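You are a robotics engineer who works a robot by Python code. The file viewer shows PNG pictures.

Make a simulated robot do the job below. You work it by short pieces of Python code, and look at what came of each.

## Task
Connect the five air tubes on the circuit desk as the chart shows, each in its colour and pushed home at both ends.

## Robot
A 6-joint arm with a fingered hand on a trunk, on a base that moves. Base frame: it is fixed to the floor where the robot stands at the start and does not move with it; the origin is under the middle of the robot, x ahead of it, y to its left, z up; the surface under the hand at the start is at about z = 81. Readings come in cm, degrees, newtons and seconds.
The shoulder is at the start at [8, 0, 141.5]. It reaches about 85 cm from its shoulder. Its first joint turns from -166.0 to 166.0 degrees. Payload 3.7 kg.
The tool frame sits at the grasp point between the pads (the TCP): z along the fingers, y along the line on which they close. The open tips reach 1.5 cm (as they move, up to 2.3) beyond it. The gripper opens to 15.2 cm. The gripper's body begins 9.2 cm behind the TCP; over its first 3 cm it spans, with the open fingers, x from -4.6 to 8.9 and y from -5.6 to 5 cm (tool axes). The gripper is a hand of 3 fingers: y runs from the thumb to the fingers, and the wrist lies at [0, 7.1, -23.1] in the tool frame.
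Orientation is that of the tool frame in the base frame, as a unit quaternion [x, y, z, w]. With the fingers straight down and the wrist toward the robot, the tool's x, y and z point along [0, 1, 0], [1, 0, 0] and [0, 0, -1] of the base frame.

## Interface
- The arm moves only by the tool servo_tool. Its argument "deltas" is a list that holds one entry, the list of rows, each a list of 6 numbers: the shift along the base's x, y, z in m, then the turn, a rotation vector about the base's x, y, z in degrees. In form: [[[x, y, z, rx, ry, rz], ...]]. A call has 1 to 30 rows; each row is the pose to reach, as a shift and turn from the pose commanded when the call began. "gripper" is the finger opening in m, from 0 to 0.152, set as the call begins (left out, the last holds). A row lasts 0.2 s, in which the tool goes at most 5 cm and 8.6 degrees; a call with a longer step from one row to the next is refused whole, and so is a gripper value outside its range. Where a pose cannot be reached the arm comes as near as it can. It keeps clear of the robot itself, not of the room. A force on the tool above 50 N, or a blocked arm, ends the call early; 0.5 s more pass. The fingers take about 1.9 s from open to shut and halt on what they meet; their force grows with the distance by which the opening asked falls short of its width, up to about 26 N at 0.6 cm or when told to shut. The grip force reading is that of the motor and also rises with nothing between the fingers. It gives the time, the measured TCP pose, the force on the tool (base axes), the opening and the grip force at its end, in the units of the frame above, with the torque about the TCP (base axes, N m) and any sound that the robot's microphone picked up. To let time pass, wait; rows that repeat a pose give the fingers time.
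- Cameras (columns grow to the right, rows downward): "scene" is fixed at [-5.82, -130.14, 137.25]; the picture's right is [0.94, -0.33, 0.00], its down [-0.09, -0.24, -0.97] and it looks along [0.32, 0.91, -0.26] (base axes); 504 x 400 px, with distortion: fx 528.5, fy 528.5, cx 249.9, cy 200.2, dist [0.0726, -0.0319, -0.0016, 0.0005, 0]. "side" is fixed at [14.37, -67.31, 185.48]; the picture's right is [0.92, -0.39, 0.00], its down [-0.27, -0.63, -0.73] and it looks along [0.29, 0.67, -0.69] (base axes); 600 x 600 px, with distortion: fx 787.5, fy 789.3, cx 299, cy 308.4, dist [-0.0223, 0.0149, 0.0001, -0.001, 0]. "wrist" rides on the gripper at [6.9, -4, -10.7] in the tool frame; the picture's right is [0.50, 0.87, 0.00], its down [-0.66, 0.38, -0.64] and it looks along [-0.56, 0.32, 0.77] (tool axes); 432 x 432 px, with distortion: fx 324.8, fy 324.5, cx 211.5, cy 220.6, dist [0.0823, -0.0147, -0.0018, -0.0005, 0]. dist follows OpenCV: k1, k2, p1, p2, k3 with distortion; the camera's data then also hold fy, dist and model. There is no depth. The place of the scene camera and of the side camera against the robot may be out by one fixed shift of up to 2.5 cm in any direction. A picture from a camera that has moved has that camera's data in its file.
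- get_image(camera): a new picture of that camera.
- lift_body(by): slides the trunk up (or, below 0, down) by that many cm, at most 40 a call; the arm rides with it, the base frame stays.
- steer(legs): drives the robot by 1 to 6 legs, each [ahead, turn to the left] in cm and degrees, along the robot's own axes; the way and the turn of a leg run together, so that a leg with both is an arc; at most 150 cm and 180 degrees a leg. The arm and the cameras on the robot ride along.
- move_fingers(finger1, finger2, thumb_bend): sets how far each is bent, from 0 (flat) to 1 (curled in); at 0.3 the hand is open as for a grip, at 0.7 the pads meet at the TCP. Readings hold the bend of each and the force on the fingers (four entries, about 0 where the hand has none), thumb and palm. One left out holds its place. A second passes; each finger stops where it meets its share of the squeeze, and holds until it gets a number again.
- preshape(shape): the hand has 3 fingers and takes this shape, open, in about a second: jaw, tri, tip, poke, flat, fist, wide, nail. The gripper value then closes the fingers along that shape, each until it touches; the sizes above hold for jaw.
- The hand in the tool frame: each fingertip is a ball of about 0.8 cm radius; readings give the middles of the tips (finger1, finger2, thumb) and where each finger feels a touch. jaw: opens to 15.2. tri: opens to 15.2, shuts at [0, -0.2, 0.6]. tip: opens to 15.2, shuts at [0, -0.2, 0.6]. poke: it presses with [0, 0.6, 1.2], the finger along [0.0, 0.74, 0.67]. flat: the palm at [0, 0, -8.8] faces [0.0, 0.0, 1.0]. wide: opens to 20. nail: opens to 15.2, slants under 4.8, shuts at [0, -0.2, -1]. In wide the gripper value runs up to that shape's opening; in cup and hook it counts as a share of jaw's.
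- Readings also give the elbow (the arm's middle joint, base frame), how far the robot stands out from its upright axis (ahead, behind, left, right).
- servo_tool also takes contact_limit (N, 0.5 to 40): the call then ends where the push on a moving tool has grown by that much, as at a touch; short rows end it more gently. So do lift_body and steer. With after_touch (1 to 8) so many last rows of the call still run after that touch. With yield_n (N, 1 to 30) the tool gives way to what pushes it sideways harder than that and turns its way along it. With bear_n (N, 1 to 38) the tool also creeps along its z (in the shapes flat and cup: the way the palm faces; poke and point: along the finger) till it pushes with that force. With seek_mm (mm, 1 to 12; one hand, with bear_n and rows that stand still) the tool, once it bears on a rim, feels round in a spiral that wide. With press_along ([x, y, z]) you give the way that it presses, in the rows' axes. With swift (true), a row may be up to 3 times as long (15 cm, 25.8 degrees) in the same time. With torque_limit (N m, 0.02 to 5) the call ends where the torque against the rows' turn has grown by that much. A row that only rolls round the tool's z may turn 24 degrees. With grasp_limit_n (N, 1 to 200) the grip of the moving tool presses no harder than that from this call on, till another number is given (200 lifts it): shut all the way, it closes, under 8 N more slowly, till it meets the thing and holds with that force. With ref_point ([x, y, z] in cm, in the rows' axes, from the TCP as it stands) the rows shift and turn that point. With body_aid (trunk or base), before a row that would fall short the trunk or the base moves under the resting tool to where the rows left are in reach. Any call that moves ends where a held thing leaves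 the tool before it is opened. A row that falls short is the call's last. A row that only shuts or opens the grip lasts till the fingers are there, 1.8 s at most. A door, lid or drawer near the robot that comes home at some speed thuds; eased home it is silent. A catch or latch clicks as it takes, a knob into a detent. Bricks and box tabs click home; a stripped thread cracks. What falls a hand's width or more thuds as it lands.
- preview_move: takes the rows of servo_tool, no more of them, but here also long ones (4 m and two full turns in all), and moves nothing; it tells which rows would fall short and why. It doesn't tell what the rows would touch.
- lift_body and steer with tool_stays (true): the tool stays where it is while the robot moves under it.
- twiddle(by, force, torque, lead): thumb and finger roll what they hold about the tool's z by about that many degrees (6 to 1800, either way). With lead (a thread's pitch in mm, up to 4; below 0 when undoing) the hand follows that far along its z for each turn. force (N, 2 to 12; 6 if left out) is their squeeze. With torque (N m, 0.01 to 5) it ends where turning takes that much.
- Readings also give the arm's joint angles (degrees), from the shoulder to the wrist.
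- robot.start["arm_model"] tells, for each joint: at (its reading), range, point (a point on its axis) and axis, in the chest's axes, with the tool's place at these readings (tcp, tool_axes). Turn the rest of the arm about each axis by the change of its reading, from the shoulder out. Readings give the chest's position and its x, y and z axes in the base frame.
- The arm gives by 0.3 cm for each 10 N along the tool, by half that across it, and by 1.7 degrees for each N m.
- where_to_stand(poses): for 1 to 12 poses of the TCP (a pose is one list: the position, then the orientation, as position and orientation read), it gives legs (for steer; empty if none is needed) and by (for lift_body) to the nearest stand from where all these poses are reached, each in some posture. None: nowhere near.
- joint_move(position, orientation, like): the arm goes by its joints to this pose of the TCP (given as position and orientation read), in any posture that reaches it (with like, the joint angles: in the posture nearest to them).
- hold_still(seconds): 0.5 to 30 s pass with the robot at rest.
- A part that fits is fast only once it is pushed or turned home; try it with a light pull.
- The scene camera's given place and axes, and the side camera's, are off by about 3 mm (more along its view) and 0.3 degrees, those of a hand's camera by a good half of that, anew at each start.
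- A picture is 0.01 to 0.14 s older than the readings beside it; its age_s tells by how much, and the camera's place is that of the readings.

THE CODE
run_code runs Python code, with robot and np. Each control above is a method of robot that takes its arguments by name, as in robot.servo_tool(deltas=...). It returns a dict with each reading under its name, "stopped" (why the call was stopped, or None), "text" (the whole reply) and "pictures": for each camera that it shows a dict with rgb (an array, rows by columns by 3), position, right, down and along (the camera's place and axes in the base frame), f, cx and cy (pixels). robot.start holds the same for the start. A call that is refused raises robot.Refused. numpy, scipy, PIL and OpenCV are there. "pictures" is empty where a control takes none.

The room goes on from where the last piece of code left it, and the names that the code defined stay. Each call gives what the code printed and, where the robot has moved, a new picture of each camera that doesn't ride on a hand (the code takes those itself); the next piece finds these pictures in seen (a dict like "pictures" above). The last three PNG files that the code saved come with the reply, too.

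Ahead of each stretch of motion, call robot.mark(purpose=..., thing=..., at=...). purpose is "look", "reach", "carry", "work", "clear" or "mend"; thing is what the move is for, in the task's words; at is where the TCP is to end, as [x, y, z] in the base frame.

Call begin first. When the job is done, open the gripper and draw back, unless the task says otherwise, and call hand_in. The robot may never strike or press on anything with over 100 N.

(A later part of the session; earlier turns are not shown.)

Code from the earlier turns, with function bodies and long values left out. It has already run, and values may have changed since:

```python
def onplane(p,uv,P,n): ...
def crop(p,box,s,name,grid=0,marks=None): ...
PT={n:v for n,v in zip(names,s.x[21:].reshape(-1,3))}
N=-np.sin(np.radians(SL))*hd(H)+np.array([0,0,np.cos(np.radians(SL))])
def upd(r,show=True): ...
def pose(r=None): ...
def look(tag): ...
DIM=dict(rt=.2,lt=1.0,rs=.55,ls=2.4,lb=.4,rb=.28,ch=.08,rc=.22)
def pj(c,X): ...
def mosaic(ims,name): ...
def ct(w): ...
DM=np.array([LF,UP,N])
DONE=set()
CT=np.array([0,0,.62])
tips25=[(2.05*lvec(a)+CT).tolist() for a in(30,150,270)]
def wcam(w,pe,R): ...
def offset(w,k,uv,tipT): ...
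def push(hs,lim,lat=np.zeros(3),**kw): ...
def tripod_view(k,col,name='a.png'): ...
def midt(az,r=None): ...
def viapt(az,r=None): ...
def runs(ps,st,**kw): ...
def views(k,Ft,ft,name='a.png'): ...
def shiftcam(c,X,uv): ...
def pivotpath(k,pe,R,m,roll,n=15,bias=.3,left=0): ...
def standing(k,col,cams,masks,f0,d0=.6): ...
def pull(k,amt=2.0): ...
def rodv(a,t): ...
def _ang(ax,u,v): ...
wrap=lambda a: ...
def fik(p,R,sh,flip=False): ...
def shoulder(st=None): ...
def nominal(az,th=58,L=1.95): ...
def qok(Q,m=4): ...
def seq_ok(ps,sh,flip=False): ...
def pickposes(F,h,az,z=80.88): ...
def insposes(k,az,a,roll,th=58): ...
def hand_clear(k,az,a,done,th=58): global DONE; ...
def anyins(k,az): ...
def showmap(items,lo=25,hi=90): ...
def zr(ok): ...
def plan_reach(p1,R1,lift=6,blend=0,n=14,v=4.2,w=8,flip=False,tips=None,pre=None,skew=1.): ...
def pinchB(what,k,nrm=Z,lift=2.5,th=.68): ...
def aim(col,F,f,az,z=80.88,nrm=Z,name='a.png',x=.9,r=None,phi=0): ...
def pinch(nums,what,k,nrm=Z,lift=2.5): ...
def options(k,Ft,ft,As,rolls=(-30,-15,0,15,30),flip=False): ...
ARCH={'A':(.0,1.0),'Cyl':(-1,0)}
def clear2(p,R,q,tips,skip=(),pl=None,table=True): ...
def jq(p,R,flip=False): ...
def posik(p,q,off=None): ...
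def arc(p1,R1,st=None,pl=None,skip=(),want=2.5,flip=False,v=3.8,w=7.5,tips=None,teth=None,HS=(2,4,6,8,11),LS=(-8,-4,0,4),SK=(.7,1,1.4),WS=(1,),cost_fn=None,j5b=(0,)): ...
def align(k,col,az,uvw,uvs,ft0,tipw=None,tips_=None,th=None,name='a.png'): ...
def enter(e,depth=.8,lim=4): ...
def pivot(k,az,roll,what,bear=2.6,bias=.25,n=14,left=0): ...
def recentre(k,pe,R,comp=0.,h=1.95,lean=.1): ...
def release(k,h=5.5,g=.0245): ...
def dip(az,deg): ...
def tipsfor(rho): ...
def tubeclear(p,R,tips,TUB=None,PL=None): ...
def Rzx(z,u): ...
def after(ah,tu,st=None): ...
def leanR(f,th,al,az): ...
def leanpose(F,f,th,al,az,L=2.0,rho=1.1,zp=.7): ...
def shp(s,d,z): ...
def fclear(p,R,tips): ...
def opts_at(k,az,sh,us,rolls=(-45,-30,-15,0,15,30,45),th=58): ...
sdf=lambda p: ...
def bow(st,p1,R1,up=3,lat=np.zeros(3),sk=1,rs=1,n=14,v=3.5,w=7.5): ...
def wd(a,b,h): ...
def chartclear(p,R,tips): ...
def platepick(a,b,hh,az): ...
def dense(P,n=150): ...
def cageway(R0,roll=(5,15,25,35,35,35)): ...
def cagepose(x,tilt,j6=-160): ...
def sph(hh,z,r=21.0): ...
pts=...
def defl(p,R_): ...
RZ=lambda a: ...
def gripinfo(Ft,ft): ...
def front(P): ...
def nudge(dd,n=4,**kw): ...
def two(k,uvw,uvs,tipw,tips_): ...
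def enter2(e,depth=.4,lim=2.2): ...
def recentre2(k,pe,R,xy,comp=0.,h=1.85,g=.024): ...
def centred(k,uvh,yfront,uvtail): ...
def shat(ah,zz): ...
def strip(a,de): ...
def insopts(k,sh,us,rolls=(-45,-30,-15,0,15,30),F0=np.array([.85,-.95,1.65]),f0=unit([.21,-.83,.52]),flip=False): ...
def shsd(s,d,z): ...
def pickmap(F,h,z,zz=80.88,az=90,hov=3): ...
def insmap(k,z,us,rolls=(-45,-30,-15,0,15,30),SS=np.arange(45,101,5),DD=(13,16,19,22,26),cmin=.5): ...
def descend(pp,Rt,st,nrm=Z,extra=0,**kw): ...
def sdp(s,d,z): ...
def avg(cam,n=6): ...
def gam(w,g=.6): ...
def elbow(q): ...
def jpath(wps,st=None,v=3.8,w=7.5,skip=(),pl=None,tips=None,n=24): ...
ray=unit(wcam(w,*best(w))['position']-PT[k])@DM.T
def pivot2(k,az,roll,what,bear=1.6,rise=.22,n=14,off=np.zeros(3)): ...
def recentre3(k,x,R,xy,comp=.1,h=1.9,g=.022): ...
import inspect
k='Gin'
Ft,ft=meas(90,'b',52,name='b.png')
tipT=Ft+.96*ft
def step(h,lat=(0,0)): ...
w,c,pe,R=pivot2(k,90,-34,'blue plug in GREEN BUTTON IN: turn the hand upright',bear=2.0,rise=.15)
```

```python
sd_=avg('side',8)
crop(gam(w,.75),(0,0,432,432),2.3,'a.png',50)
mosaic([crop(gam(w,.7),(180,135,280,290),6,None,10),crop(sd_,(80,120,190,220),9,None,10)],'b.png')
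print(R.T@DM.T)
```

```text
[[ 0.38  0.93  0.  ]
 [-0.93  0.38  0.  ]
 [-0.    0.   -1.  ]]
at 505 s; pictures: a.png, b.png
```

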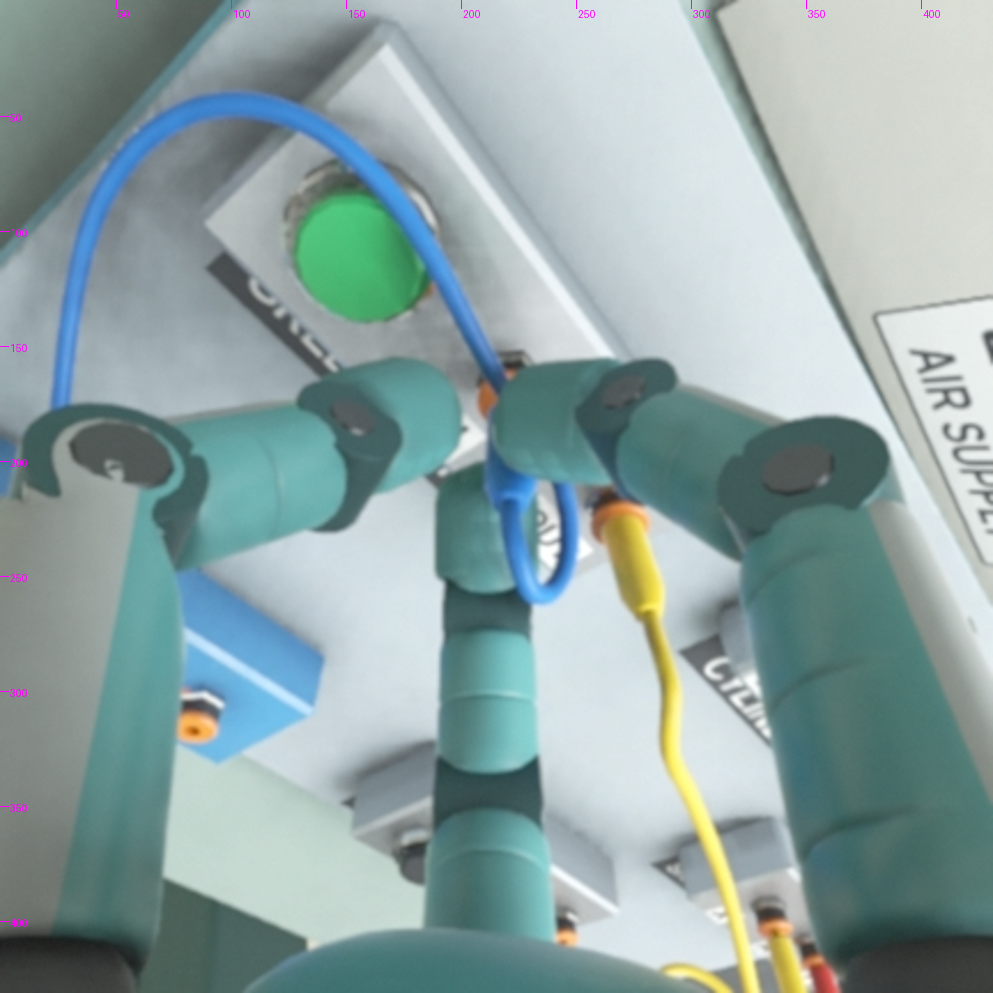

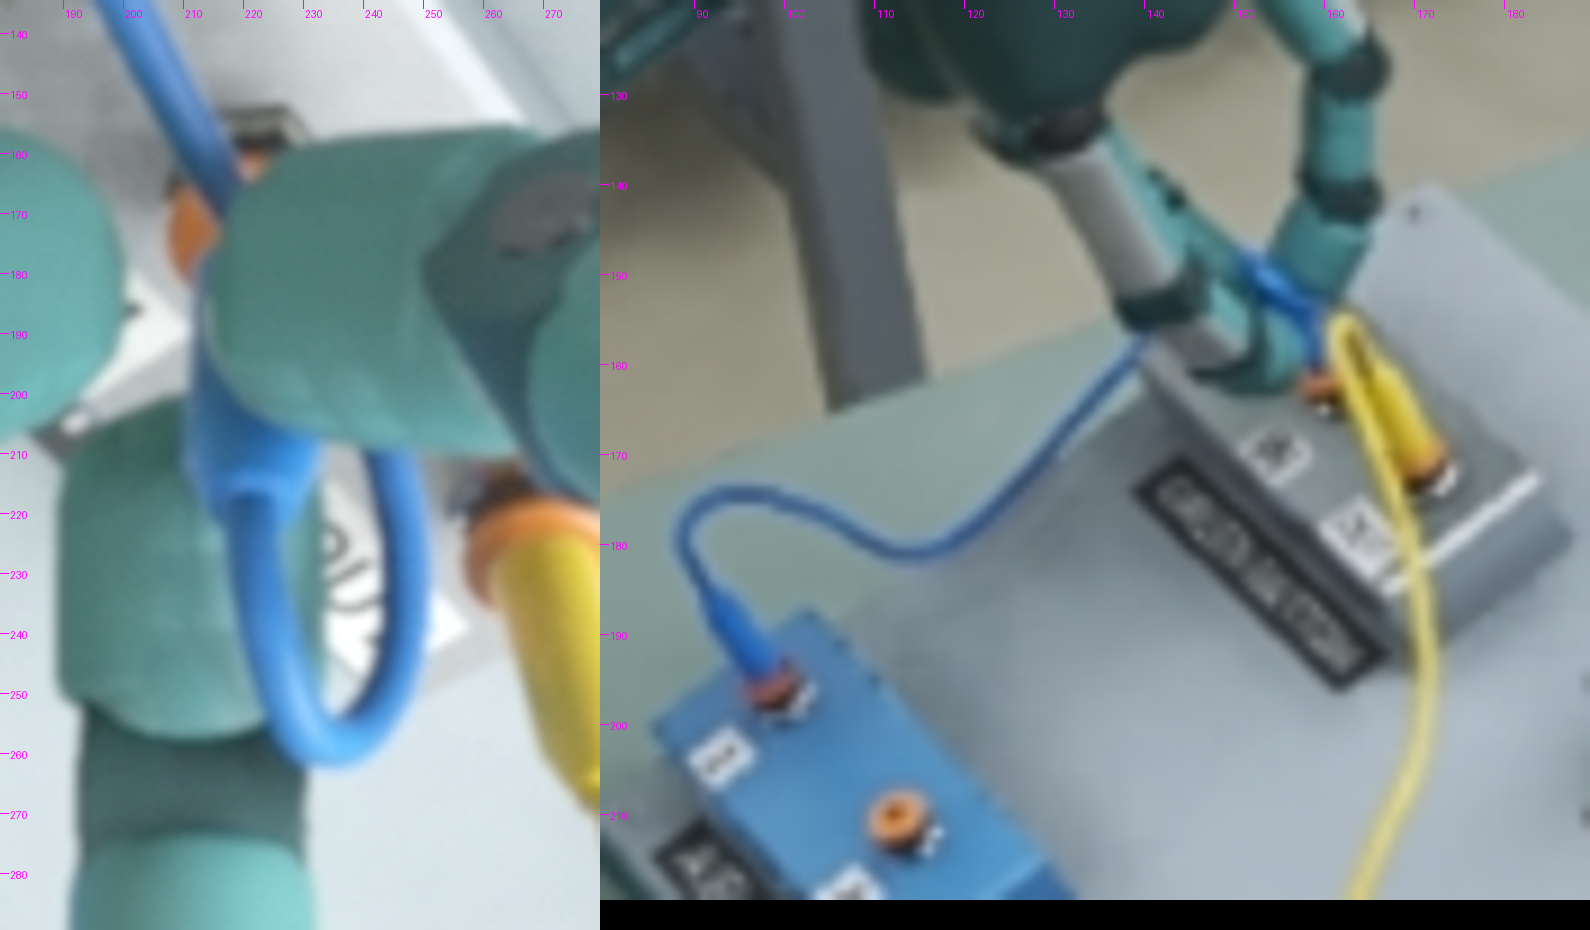

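```python
e_,x,R=offset(w,k,(221.3,175.2),np.zeros(3));a=R.T@(PT[k]-x);print('port in tool',a)
cw=wcam(w,x,R);s2=shiftcam(sd_,PT[k],(159.8,160.2))
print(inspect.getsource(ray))
pts=[(221,219),(222,235),(226,250),(234,257.5),(243,250),(247,232),(245,212),(215,165),(208,152),(200,139)]
gl=w['rgb'].astype(float)
for uv in pts:
    o=[]
    for dep in (11.5,12.5,13.5,14.5):
        d=ray(cw,uv);d=d[1] if isinstance(d,tuple) else d
        d=np.ravel(d);P=cw['position']+d*dep/(d@cw['along'])
        o.append((np.round(R.T@(P-x),1).tolist(),np.round(pj(s2,P)[0],1).tolist()))
    print(uv,o)
mosaic([crop(gam(sd_,.8),(144,140,168,166),30,None,2),crop(gam(avg('scene',10),.8),(185,158,205,178),39,None,2)],'a.png')
print(tips25,CT)
```

```text
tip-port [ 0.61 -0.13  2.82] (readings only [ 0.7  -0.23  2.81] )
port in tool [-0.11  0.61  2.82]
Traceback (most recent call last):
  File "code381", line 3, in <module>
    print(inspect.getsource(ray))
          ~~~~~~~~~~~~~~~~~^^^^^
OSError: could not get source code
at 505 s; pictures: none, as the robot has not moved
```

```python
pts=[(221,219),(222,235),(226,250),(234,257.5),(243,250),(247,232),(245,212),(215,165),(208,152),(200,139)]
for uv in pts:
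    o=[]
    for dep in (11.5,12.5,13.5,14.5):
        P=onplane(cw,uv,cw['position']+dep*np.array(cw['along']),np.array(cw['along']))
        o.append((np.round(R.T@(P-x),1).tolist(),np.round(pj(s2,P)[0],1).tolist()))
    print(uv,o)
mosaic([crop(gam(sd_,.8),(144,140,168,166),30,None,2),crop(gam(avg('scene',10),.8),(185,158,205,178),39,None,2)],'a.png')
print(tips25,CT)
```

```text
(221, 219) [([0.8, -0.1, -1.9], [150.5, 141.1]), ([0.3, 0.2, -1.2], [151.9, 145.7]), ([-0.3, 0.6, -0.4], [153.2, 150.3]), ([-0.8, 0.9, 0.4], [154.5, 154.9])]
(222, 235) [([0.5, 0.2, -2.3], [149.8, 141.3]), ([-0.1, 0.5, -1.6], [151.0, 146.0]), ([-0.7, 0.9, -0.8], [152.3, 150.6]), ([-1.3, 1.2, -0.1], [153.5, 155.2])]
(226, 250) [([0.2, 0.5, -2.6], [149.5, 141.4]), ([-0.4, 0.9, -1.9], [150.7, 146.1]), ([-1.0, 1.3, -1.2], [152.0, 150.7]), ([-1.6, 1.7, -0.5], [153.2, 155.3])]
(234, 257.5) [([0.1, 0.8, -2.8], [150.2, 141.2]), ([-0.5, 1.2, -2.1], [151.6, 145.9]), ([-1.1, 1.7, -1.4], [152.9, 150.5]), ([-1.7, 2.1, -0.7], [154.2, 155.2])]
(243, 250) [([0.5, 1.0, -2.6], [152.1, 140.8]), ([-0.1, 1.4, -1.9], [153.5, 145.4]), ([-0.7, 1.9, -1.2], [155.0, 150.0]), ([-1.2, 2.3, -0.5], [156.5, 154.6])]
(247, 232) [([1.0, 0.9, -2.2], [153.7, 140.4]), ([0.4, 1.3, -1.5], [155.3, 145.0]), ([-0.1, 1.7, -0.7], [156.9, 149.5]), ([-0.6, 2.2, 0.0], [158.5, 154.1])]
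(245, 212) [([1.4, 0.5, -1.8], [154.6, 140.2]), ([0.9, 0.9, -1.0], [156.2, 144.8]), ([0.4, 1.3, -0.2], [157.9, 149.3]), ([-0.1, 1.7, 0.6], [159.6, 153.8])]
(215, 165) [([2.0, -1.0, -0.7], [152.8, 140.6]), ([1.5, -0.7, 0.2], [154.3, 145.1]), ([1.1, -0.5, 1.0], [155.7, 149.6]), ([0.7, -0.2, 1.9], [157.2, 154.1])]
(208, 152) [([2.2, -1.4, -0.4], [152.5, 140.7]), ([1.7, -1.2, 0.5], [153.9, 145.2]), ([1.3, -0.9, 1.4], [155.4, 149.7]), ([0.9, -0.7, 2.3], [156.8, 154.1])]
(200, 139) [([2.3, -1.8, -0.1], [152.0, 140.8]), ([1.9, -1.6, 0.8], [153.4, 145.3]), ([1.5, -1.4, 1.7], [154.8, 149.8]), ([1.1, -1.2, 2.7], [156.3, 154.2])]
[[1.7753520777580991, 1.0249999999999997, 0.62], [-1.7753520777580991, 1.0249999999999997, 0.62], [-3.7657889073781105e-16, -2.05, 0.62]] [0.   0.   0.62]
at 505 s; pictures: a.png
```

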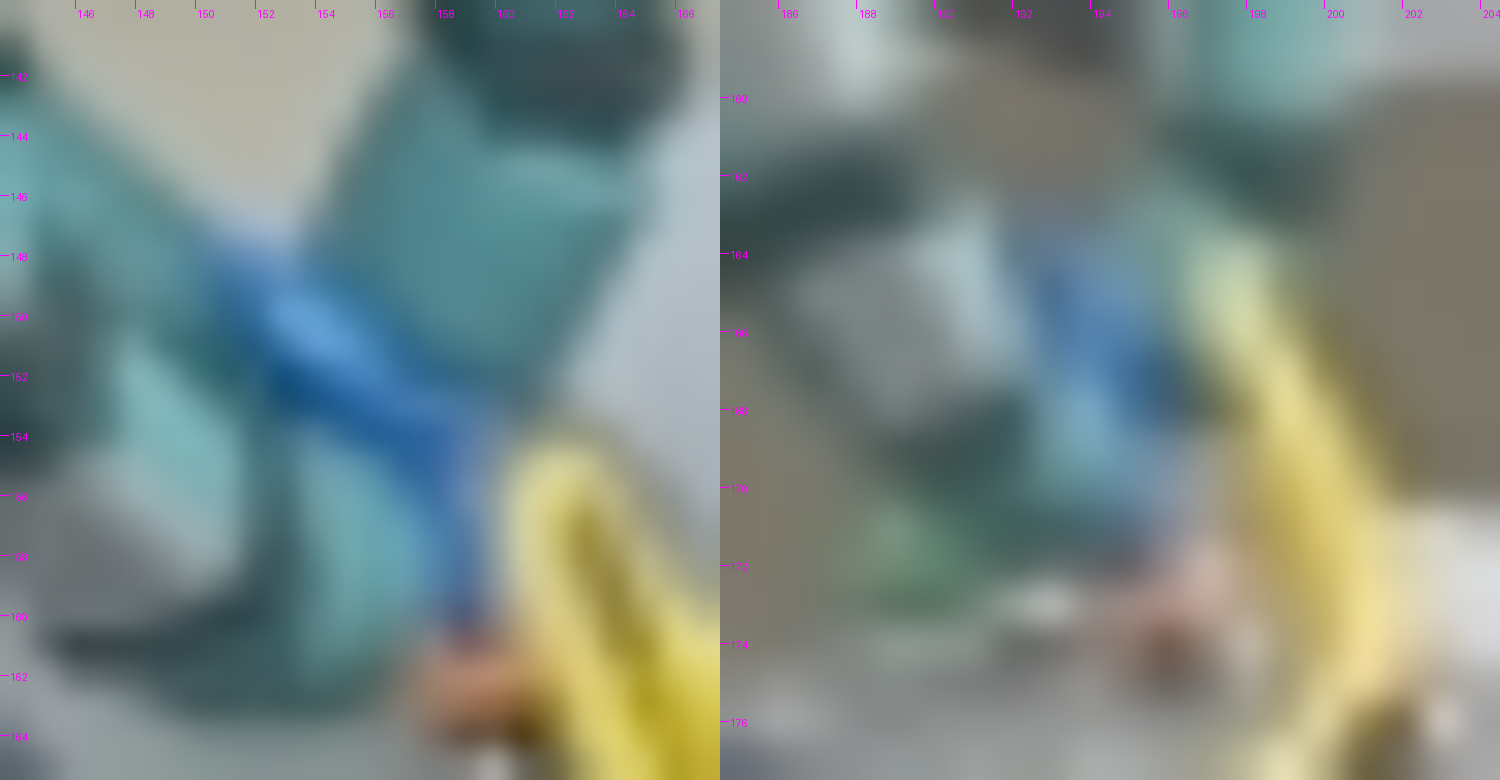

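```python
w,c,pe,R=recentre3(k,x,R,(a[0],a[1]),comp=.09,h=2.15)
crop(gam(w,.7),(165,130,275,275),6.5,'b.png',5)
```

```text
{'stopped': None, 'time': 506.8, 'position': [43.59, 79.23, 94.68], 'wrist_force': [-0.5, -0.2, 0.5], 'moment': [0.03, -0.04, 0.0], 'finger_gap': 2.25, 'grasp_force': 0.1, 'bend': [0.64, 0.64, 0.64], 'finger forces': [0.0, 0.0, 0.0, 0.0, 0.0, 0.1], 'fingertips': [[1.75, 1.0, 0.61], [-1.67, 1.01, 0.54], [0.03, -1.84, 0.59]], 'joint angles': [79.9, 17.3, 0.0, 91.4, 37.6, -102.4, 72.7]}
  > joints allow a turn about the tool's z of: [90.0, -20.0]
centre-port [ 0.2  -0.08  2.2 ] z [ 0. -0. -1.]
at 507 s; pictures: scene, side, a.png, b.png
```

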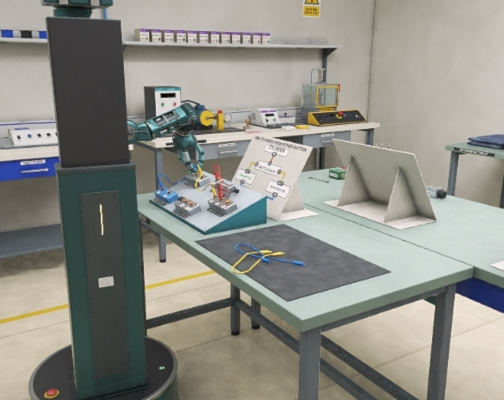

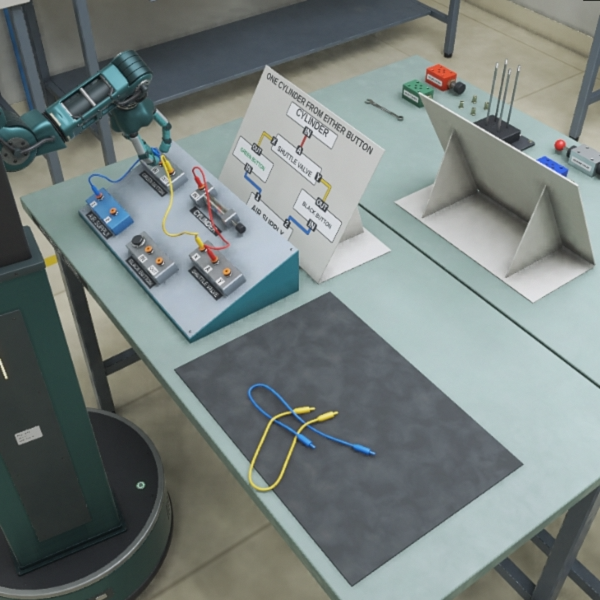

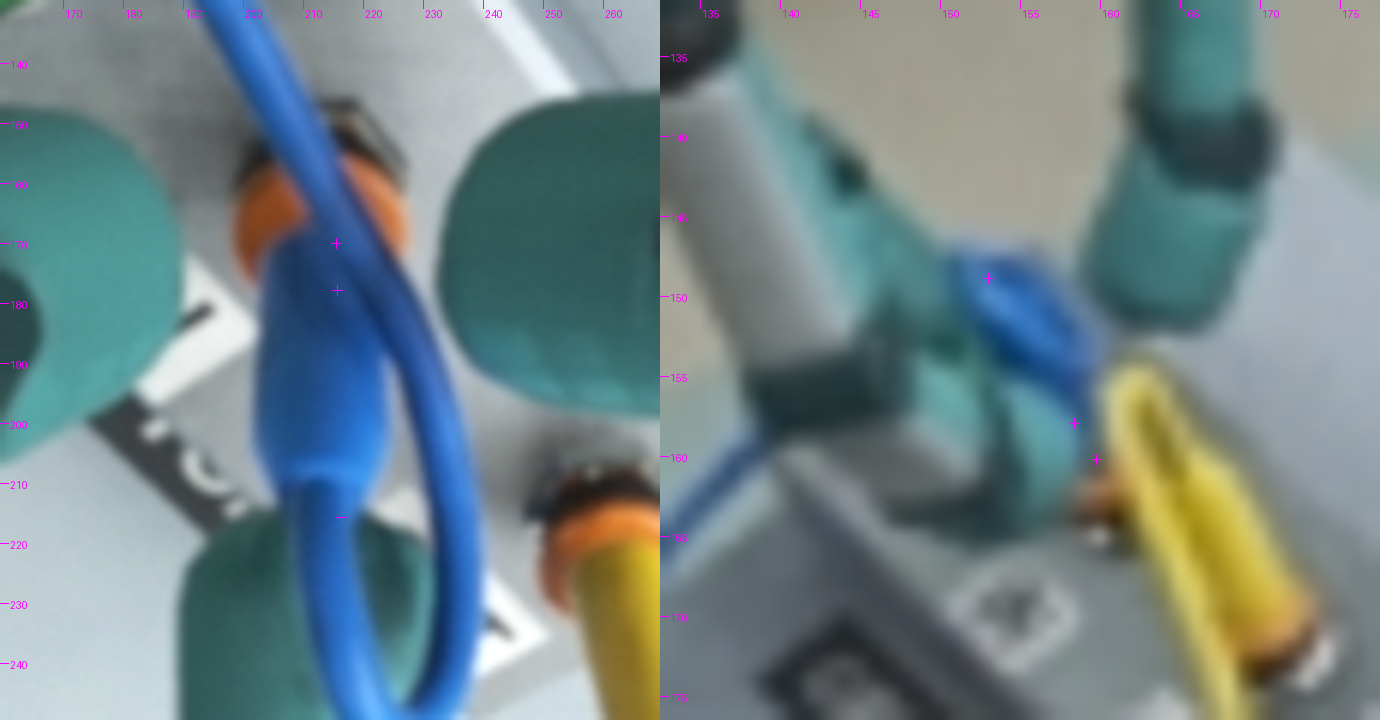

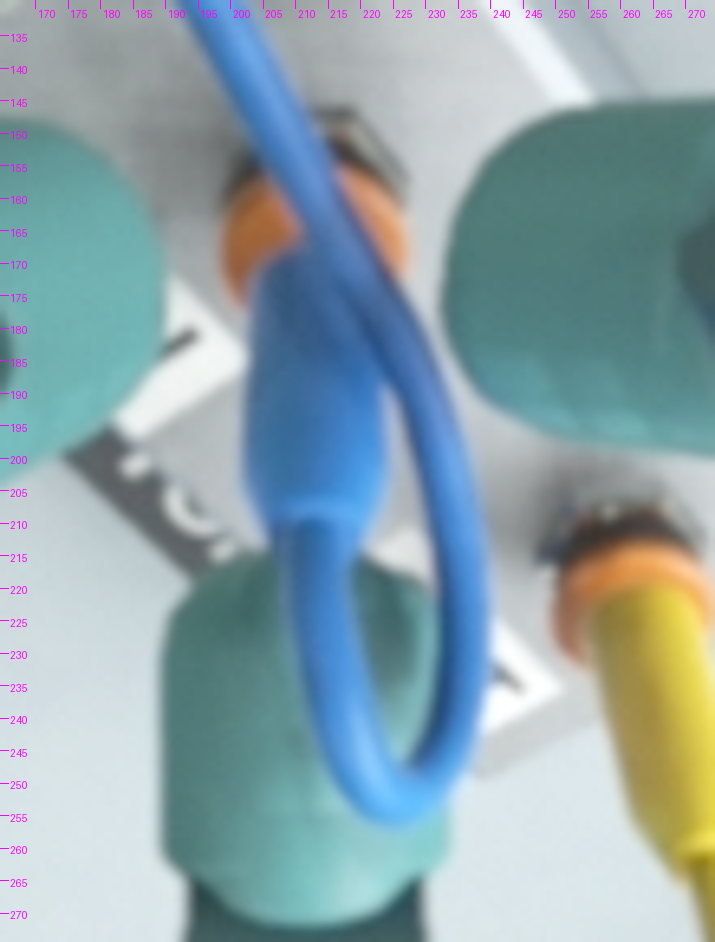

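```python
ax=centred(k,(213.0,169.3),166.5,(212.3,211.5))
e_,x,R=offset(w,k,(213.0,169.3),np.zeros(3));cw=wcam(w,x,R);sd_=avg('side',12);s2=shiftcam(sd_,PT[k],(159.8,160.2))
for uv in [(225,252),(234,238),(235.5,220),(233,202),(228,186),(221,174),(213,162),(205,148)]:
    o=[]
    for dep in (13.2,13.6,14,14.4):
        P=onplane(cw,uv,cw['position']+dep*np.array(cw['along']),np.array(cw['along']))
        o.append((np.round(R.T@(P-x),2).tolist(),np.round(pj(s2,P)[0],1).tolist()))
    print(uv,o)
mosaic([crop(gam(sd_,.8),(144,140,168,166),30,None,2),crop(gam(avg('scene',10),.8),(185,158,205,178),39,None,2)],'a.png')
```

```text
gap 0.60 tilt 1.6 axis at tips [0.01 0.03 0.62] port [-0.03  0.09  2.82] [ 0.13 -0.   -0.04 -0.27]
tip-port [ 0.1  -0.    2.84] (readings only [ 0.2  -0.08  2.82] )
(225, 252) [([-0.91, 1.14, -1.48], [152.9, 150.0]), ([-1.15, 1.3, -1.2], [153.4, 151.9]), ([-1.39, 1.46, -0.92], [153.8, 153.8]), ([-1.63, 1.61, -0.64], [154.3, 155.6])]
(234, 238) [([-0.35, 1.24, -1.12], [155.4, 149.4]), ([-0.57, 1.4, -0.82], [155.9, 151.3]), ([-0.79, 1.56, -0.53], [156.5, 153.1]), ([-1.02, 1.72, -0.24], [157.1, 155.0])]
(235.5, 220) [([0.17, 1.02, -0.65], [156.8, 149.1]), ([-0.04, 1.17, -0.34], [157.4, 150.9]), ([-0.25, 1.32, -0.03], [158.0, 152.7]), ([-0.45, 1.48, 0.27], [158.6, 154.5])]
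(233, 202) [([0.6, 0.65, -0.18], [157.6, 148.8]), ([0.41, 0.79, 0.14], [158.2, 150.6]), ([0.22, 0.93, 0.46], [158.8, 152.5]), ([0.02, 1.07, 0.79], [159.4, 154.3])]
(228, 186) [([0.94, 0.22, 0.24], [157.7, 148.7]), ([0.75, 0.35, 0.57], [158.3, 150.5]), ([0.57, 0.48, 0.91], [159.0, 152.3]), ([0.38, 0.61, 1.24], [159.6, 154.1])]
(221, 174) [([1.12, -0.21, 0.55], [157.3, 148.8]), ([0.94, -0.09, 0.89], [157.9, 150.6]), ([0.76, 0.02, 1.24], [158.5, 152.4]), ([0.58, 0.14, 1.58], [159.1, 154.2])]
(213, 162) [([1.28, -0.67, 0.86], [156.7, 148.9]), ([1.1, -0.57, 1.21], [157.3, 150.7]), ([0.93, -0.47, 1.57], [157.9, 152.5]), ([0.76, -0.37, 1.92], [158.4, 154.3])]
(205, 148) [([1.49, -1.17, 1.22], [156.2, 149.0]), ([1.32, -1.08, 1.59], [156.8, 150.8]), ([1.16, -1.0, 1.95], [157.4, 152.5]), ([0.99, -0.91, 2.31], [157.9, 154.3])]
at 507 s; pictures: a.png
```

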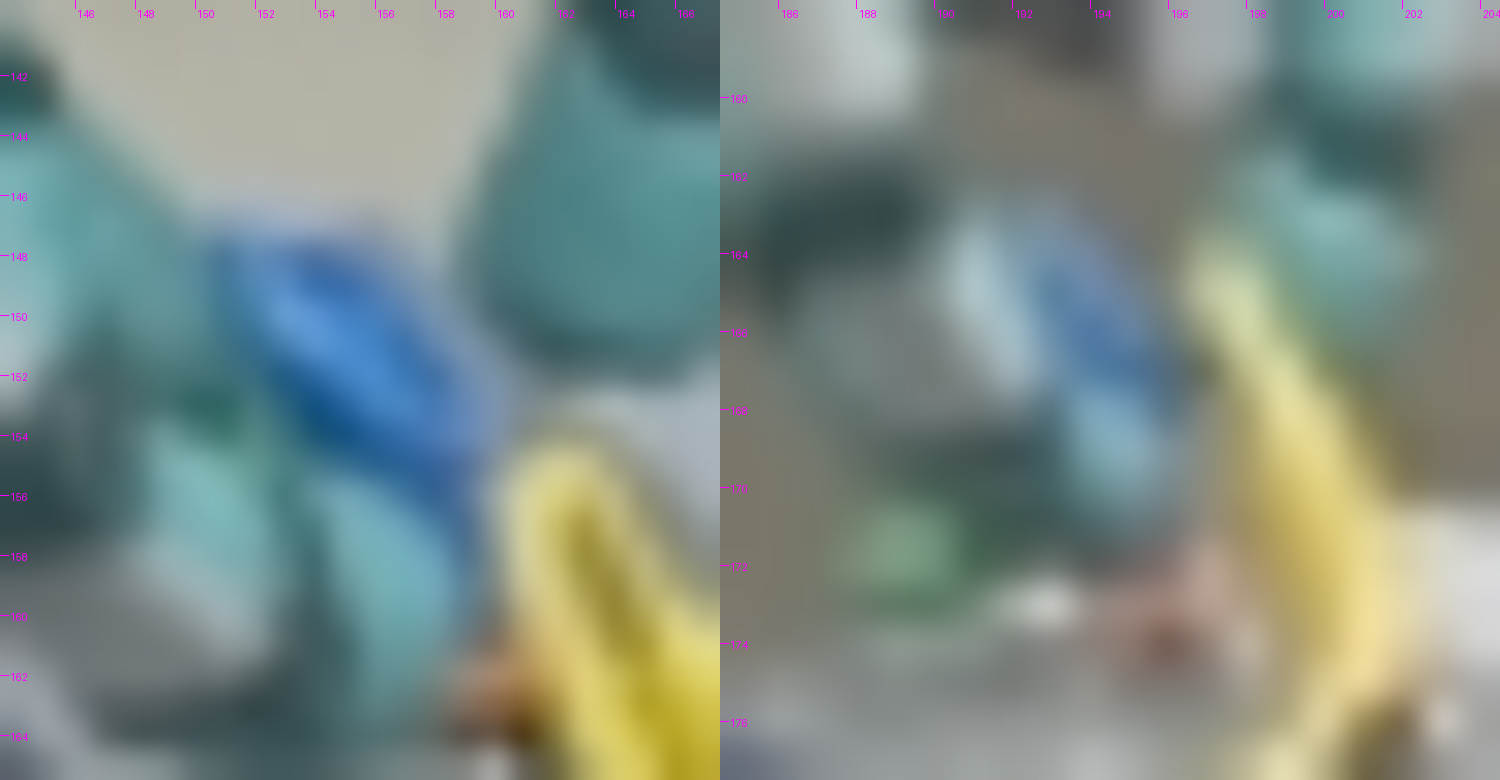

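```python
print(DIM)
d=R@np.array([ax[0],ax[1],0])+.28*N
robot.mark(purpose='work',thing='push the blue plug home in GREEN BUTTON IN',at=(pose()[0]-.5*N).tolist())
r=upd(robot.servo_tool(deltas=[[[*(d*t/100).tolist(),0,0,0] for t in (.6,1,1,1)]],gripper=0,grasp_limit_n=200))
w,c,pe,R=tripod_view(k,None);print(np.array(r['wrist_force'])@DM.T);crop(gam(w,.7),(165,130,275,275),6.5,'b.png',5)
```

```text
{'rt': 0.2, 'lt': 0.96, 'rs': 0.505, 'ls': 2.25, 'lb': 0.55, 'rb': 0.33, 'ch': 0.05, 'rc': 0.22}
{'stopped': None, 'time': 508.1, 'position': [43.47, 79.14, 94.78], 'wrist_force': [2.7, 0.6, 0.3], 'moment': [0.0, -0.11, 0.02], 'finger_gap': 0.19, 'grasp_force': 19.4, 'bend': [0.69, 0.68, 0.69], 'finger forces': [10.0, 16.5, 0.1, 0.1, 17.2, 0.0], 'fingertips': [[0.89, 0.54, 0.71], [-0.94, 0.62, 0.71], [0.04, -0.87, 0.6]], 'joint angles': [80.0, 17.2, 0.0, 92.1, 37.7, -102.8, 72.9]}
  > mean force: [0.73, -0.07, 0.64]
  > touch: [[0.34, 0.37, 0.7], [-0.43, 0.44, 0.7], [-0.17, -0.41, 0.57]]
  > joints allow a turn about the tool's z of: [90.0, -20.0]
centre-port [ 0.11 -0.14  2.31] z [ 0.  0. -1.]
[-0.02  2.7  -0.66]
at 508 s; pictures: scene, side, a.png, b.png
```

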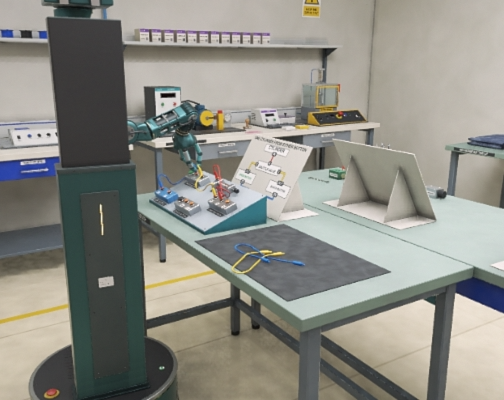

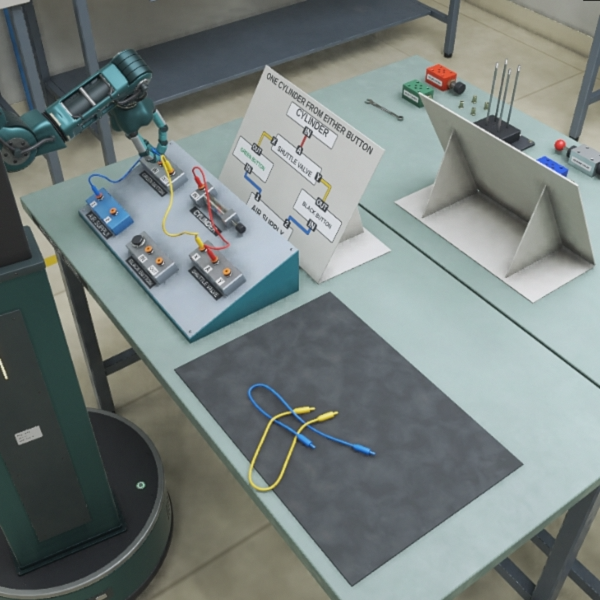

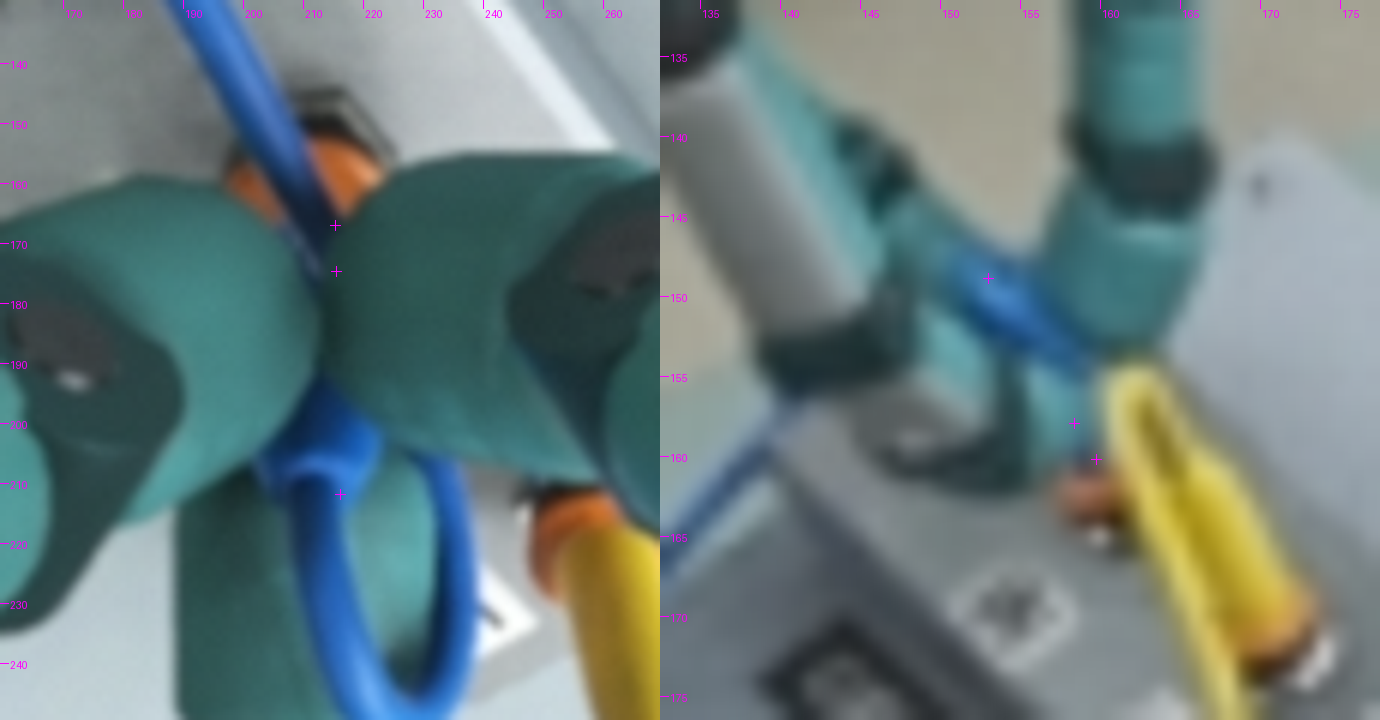

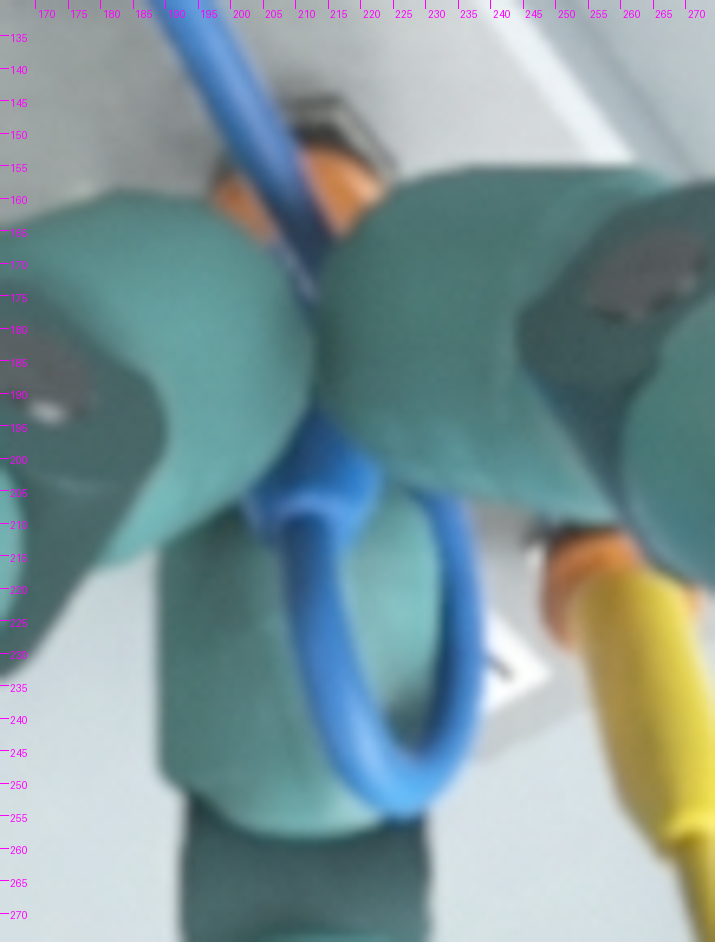

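```python
r=push([-.05,-.3,-.7,-1.1,-1.5,-1.8,-2,-2],26,np.array([0,.05,0])@DM)
print(np.array(r['wrist_force'])@DM.T)
w,c,pe,R=tripod_view(k,None)
```

```text
{'stopped': None, 'time': 509.8, 'position': [43.72, 79.3, 94.2], 'wrist_force': [-7.0, -2.4, 23.1], 'moment': [-0.07, -0.04, -0.01], 'finger_gap': 0.3, 'grasp_force': 26.2, 'bend': [0.7, 0.68, 0.69], 'finger forces': [18.5, 29.2, 0.0, 0.1, 28.1, 0.1], 'fingertips': [[0.81, 0.49, 0.56], [-0.99, 0.58, 0.57], [0.02, -0.81, 0.44]], 'joint angles': [79.9, 17.8, 0.0, 89.0, 37.4, -100.5, 71.2]}
  > touch: [[0.37, 0.28, 0.57], [-0.62, 0.38, 0.7], [-0.07, -0.39, 0.5]]
  > joints allow a turn about the tool's z of: [90.0, -30.0]
  > heard: snap
[-0.76  0.98 24.22]
centre-port [ 0.14 -0.    1.69] z [ 0.    0.01 -1.  ]
at 510 s; pictures: scene, side, a.png
```

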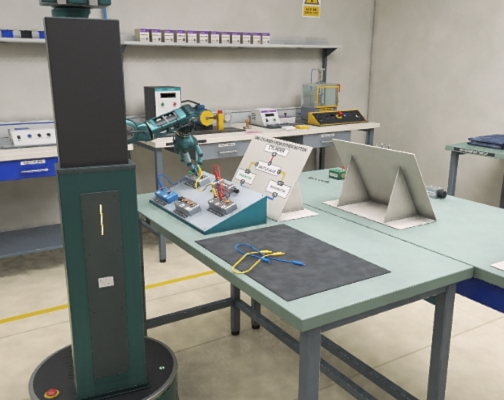

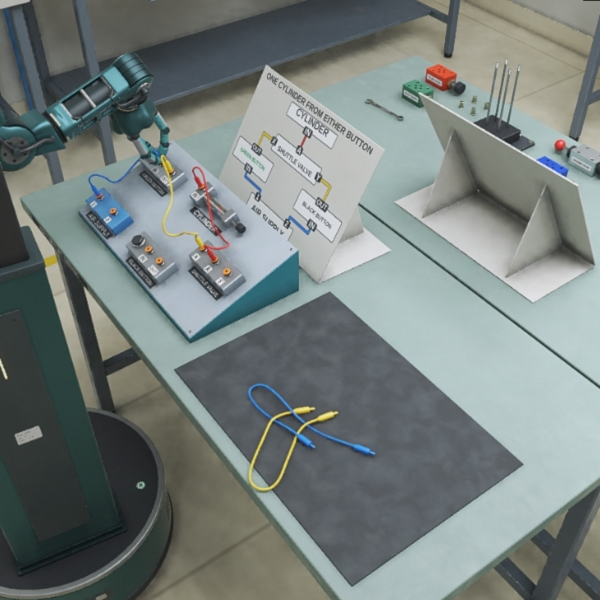

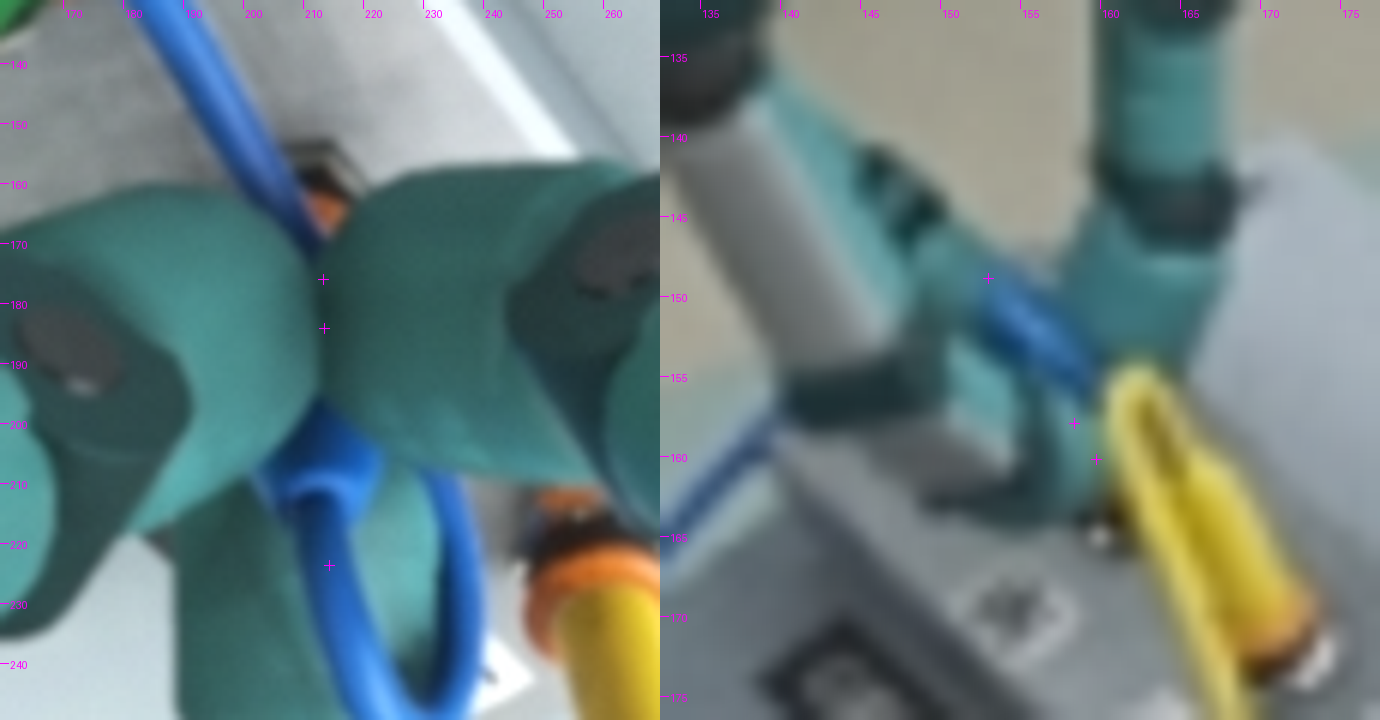

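```python
r=pull(k,1.95)
w,c,pe,R=tripod_view(k,None)
```

```text
{'stopped': None, 'time': 511.1, 'position': [43.64, 79.29, 94.45], 'wrist_force': [4.0, 1.3, -2.5], 'moment': [0.02, -0.05, 0.0], 'finger_gap': 0.27, 'grasp_force': 25.9, 'bend': [0.69, 0.68, 0.69], 'finger forces': [16.4, 23.9, 0.0, 0.0, 22.9, 0.1], 'fingertips': [[0.8, 0.45, 0.7], [-1.04, 0.54, 0.7], [0.01, -0.89, 0.7]], 'joint angles': [80.0, 17.4, 0.0, 91.1, 37.5, -102.1, 72.5]}
  > mean force: [4.62, 0.93, -2.46]
  > touch: [[0.22, 0.3, 0.65], [-0.57, 0.41, 0.76], [-0.03, -0.41, 0.59]]
  > joints allow a turn about the tool's z of: [90.0, -20.0]
[ 0.37  3.08 -3.78] travel 0.26235286825176196
centre-port [ 0.15 -0.06  1.94] z [-0. -0. -1.]
at 511 s; pictures: scene, side, a.png
```

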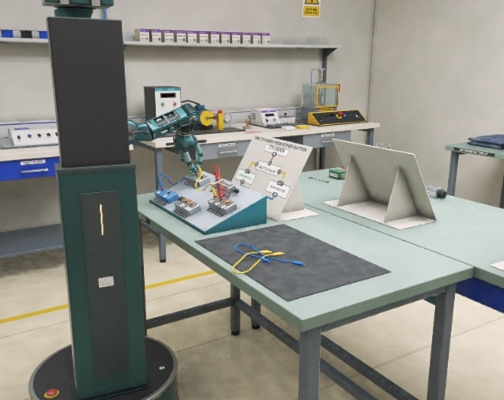

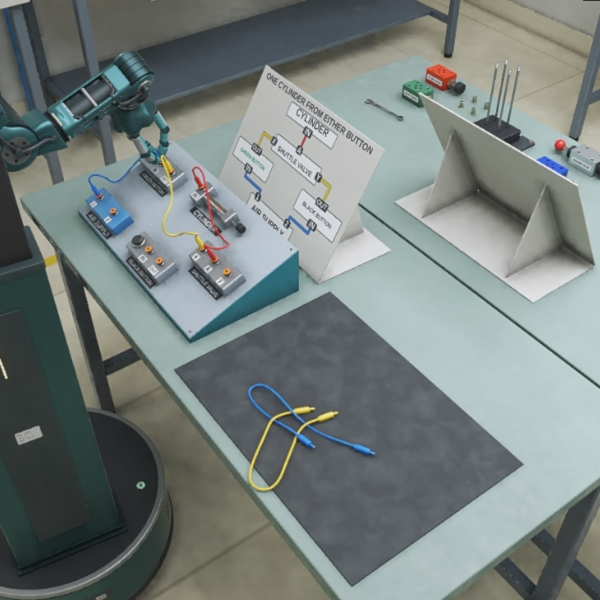

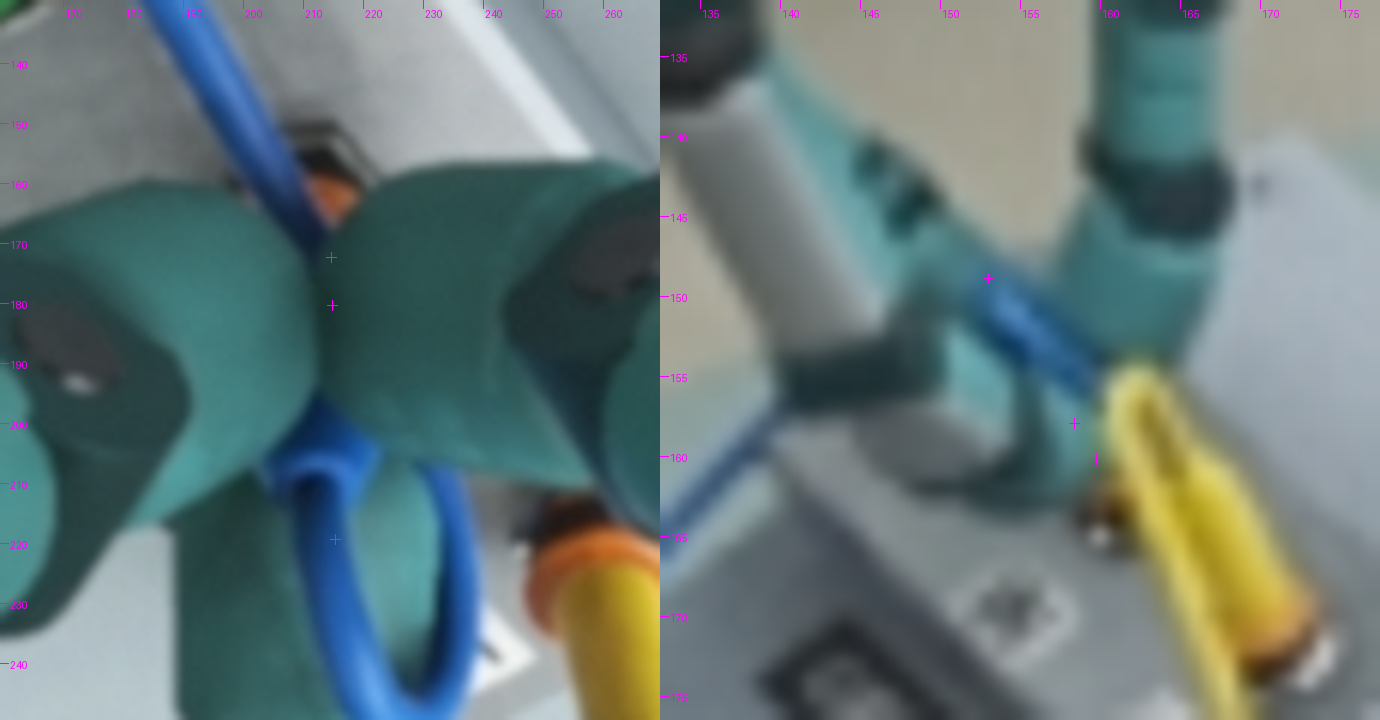

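```python
r=release(k,5.0,g=.029)
DONE.add('Gin');ARCH['Gin']=(.3,0)
w=look('after Gin');sd_=avg('side',16);sc_=avg('scene',16)
mosaic([crop(gam(w,.75),(100,0,330,260),3,None,20),crop(sd_,(80,125,200,225),7.8,None,10)],'a.png')
crop(gam(sd_,.8),(235,370,385,500),8,'b.png',10)
```

```text
{'stopped': None, 'time': 512.9, 'position': [41.97, 78.73, 99.45], 'wrist_force': [0.3, 0.9, -0.5], 'moment': [0.03, 0.0, 0.02], 'finger_gap': 3.11, 'grasp_force': 0.0, 'bend': [0.62, 0.62, 0.62], 'finger forces': [0.0, 0.1, 0.0, 0.1, 0.0, 0.1], 'fingertips': [[1.99, 1.18, 0.62], [-1.97, 1.21, 0.54], [-0.09, -2.38, 0.58]], 'joint angles': [79.9, 16.8, 0.0, 102.8, 39.6, -110.8, 79.8]}
  > joints allow a turn about the tool's z of: [90.0, 0.0]
at 513 s; pictures: scene, side, a.png, b.png
```

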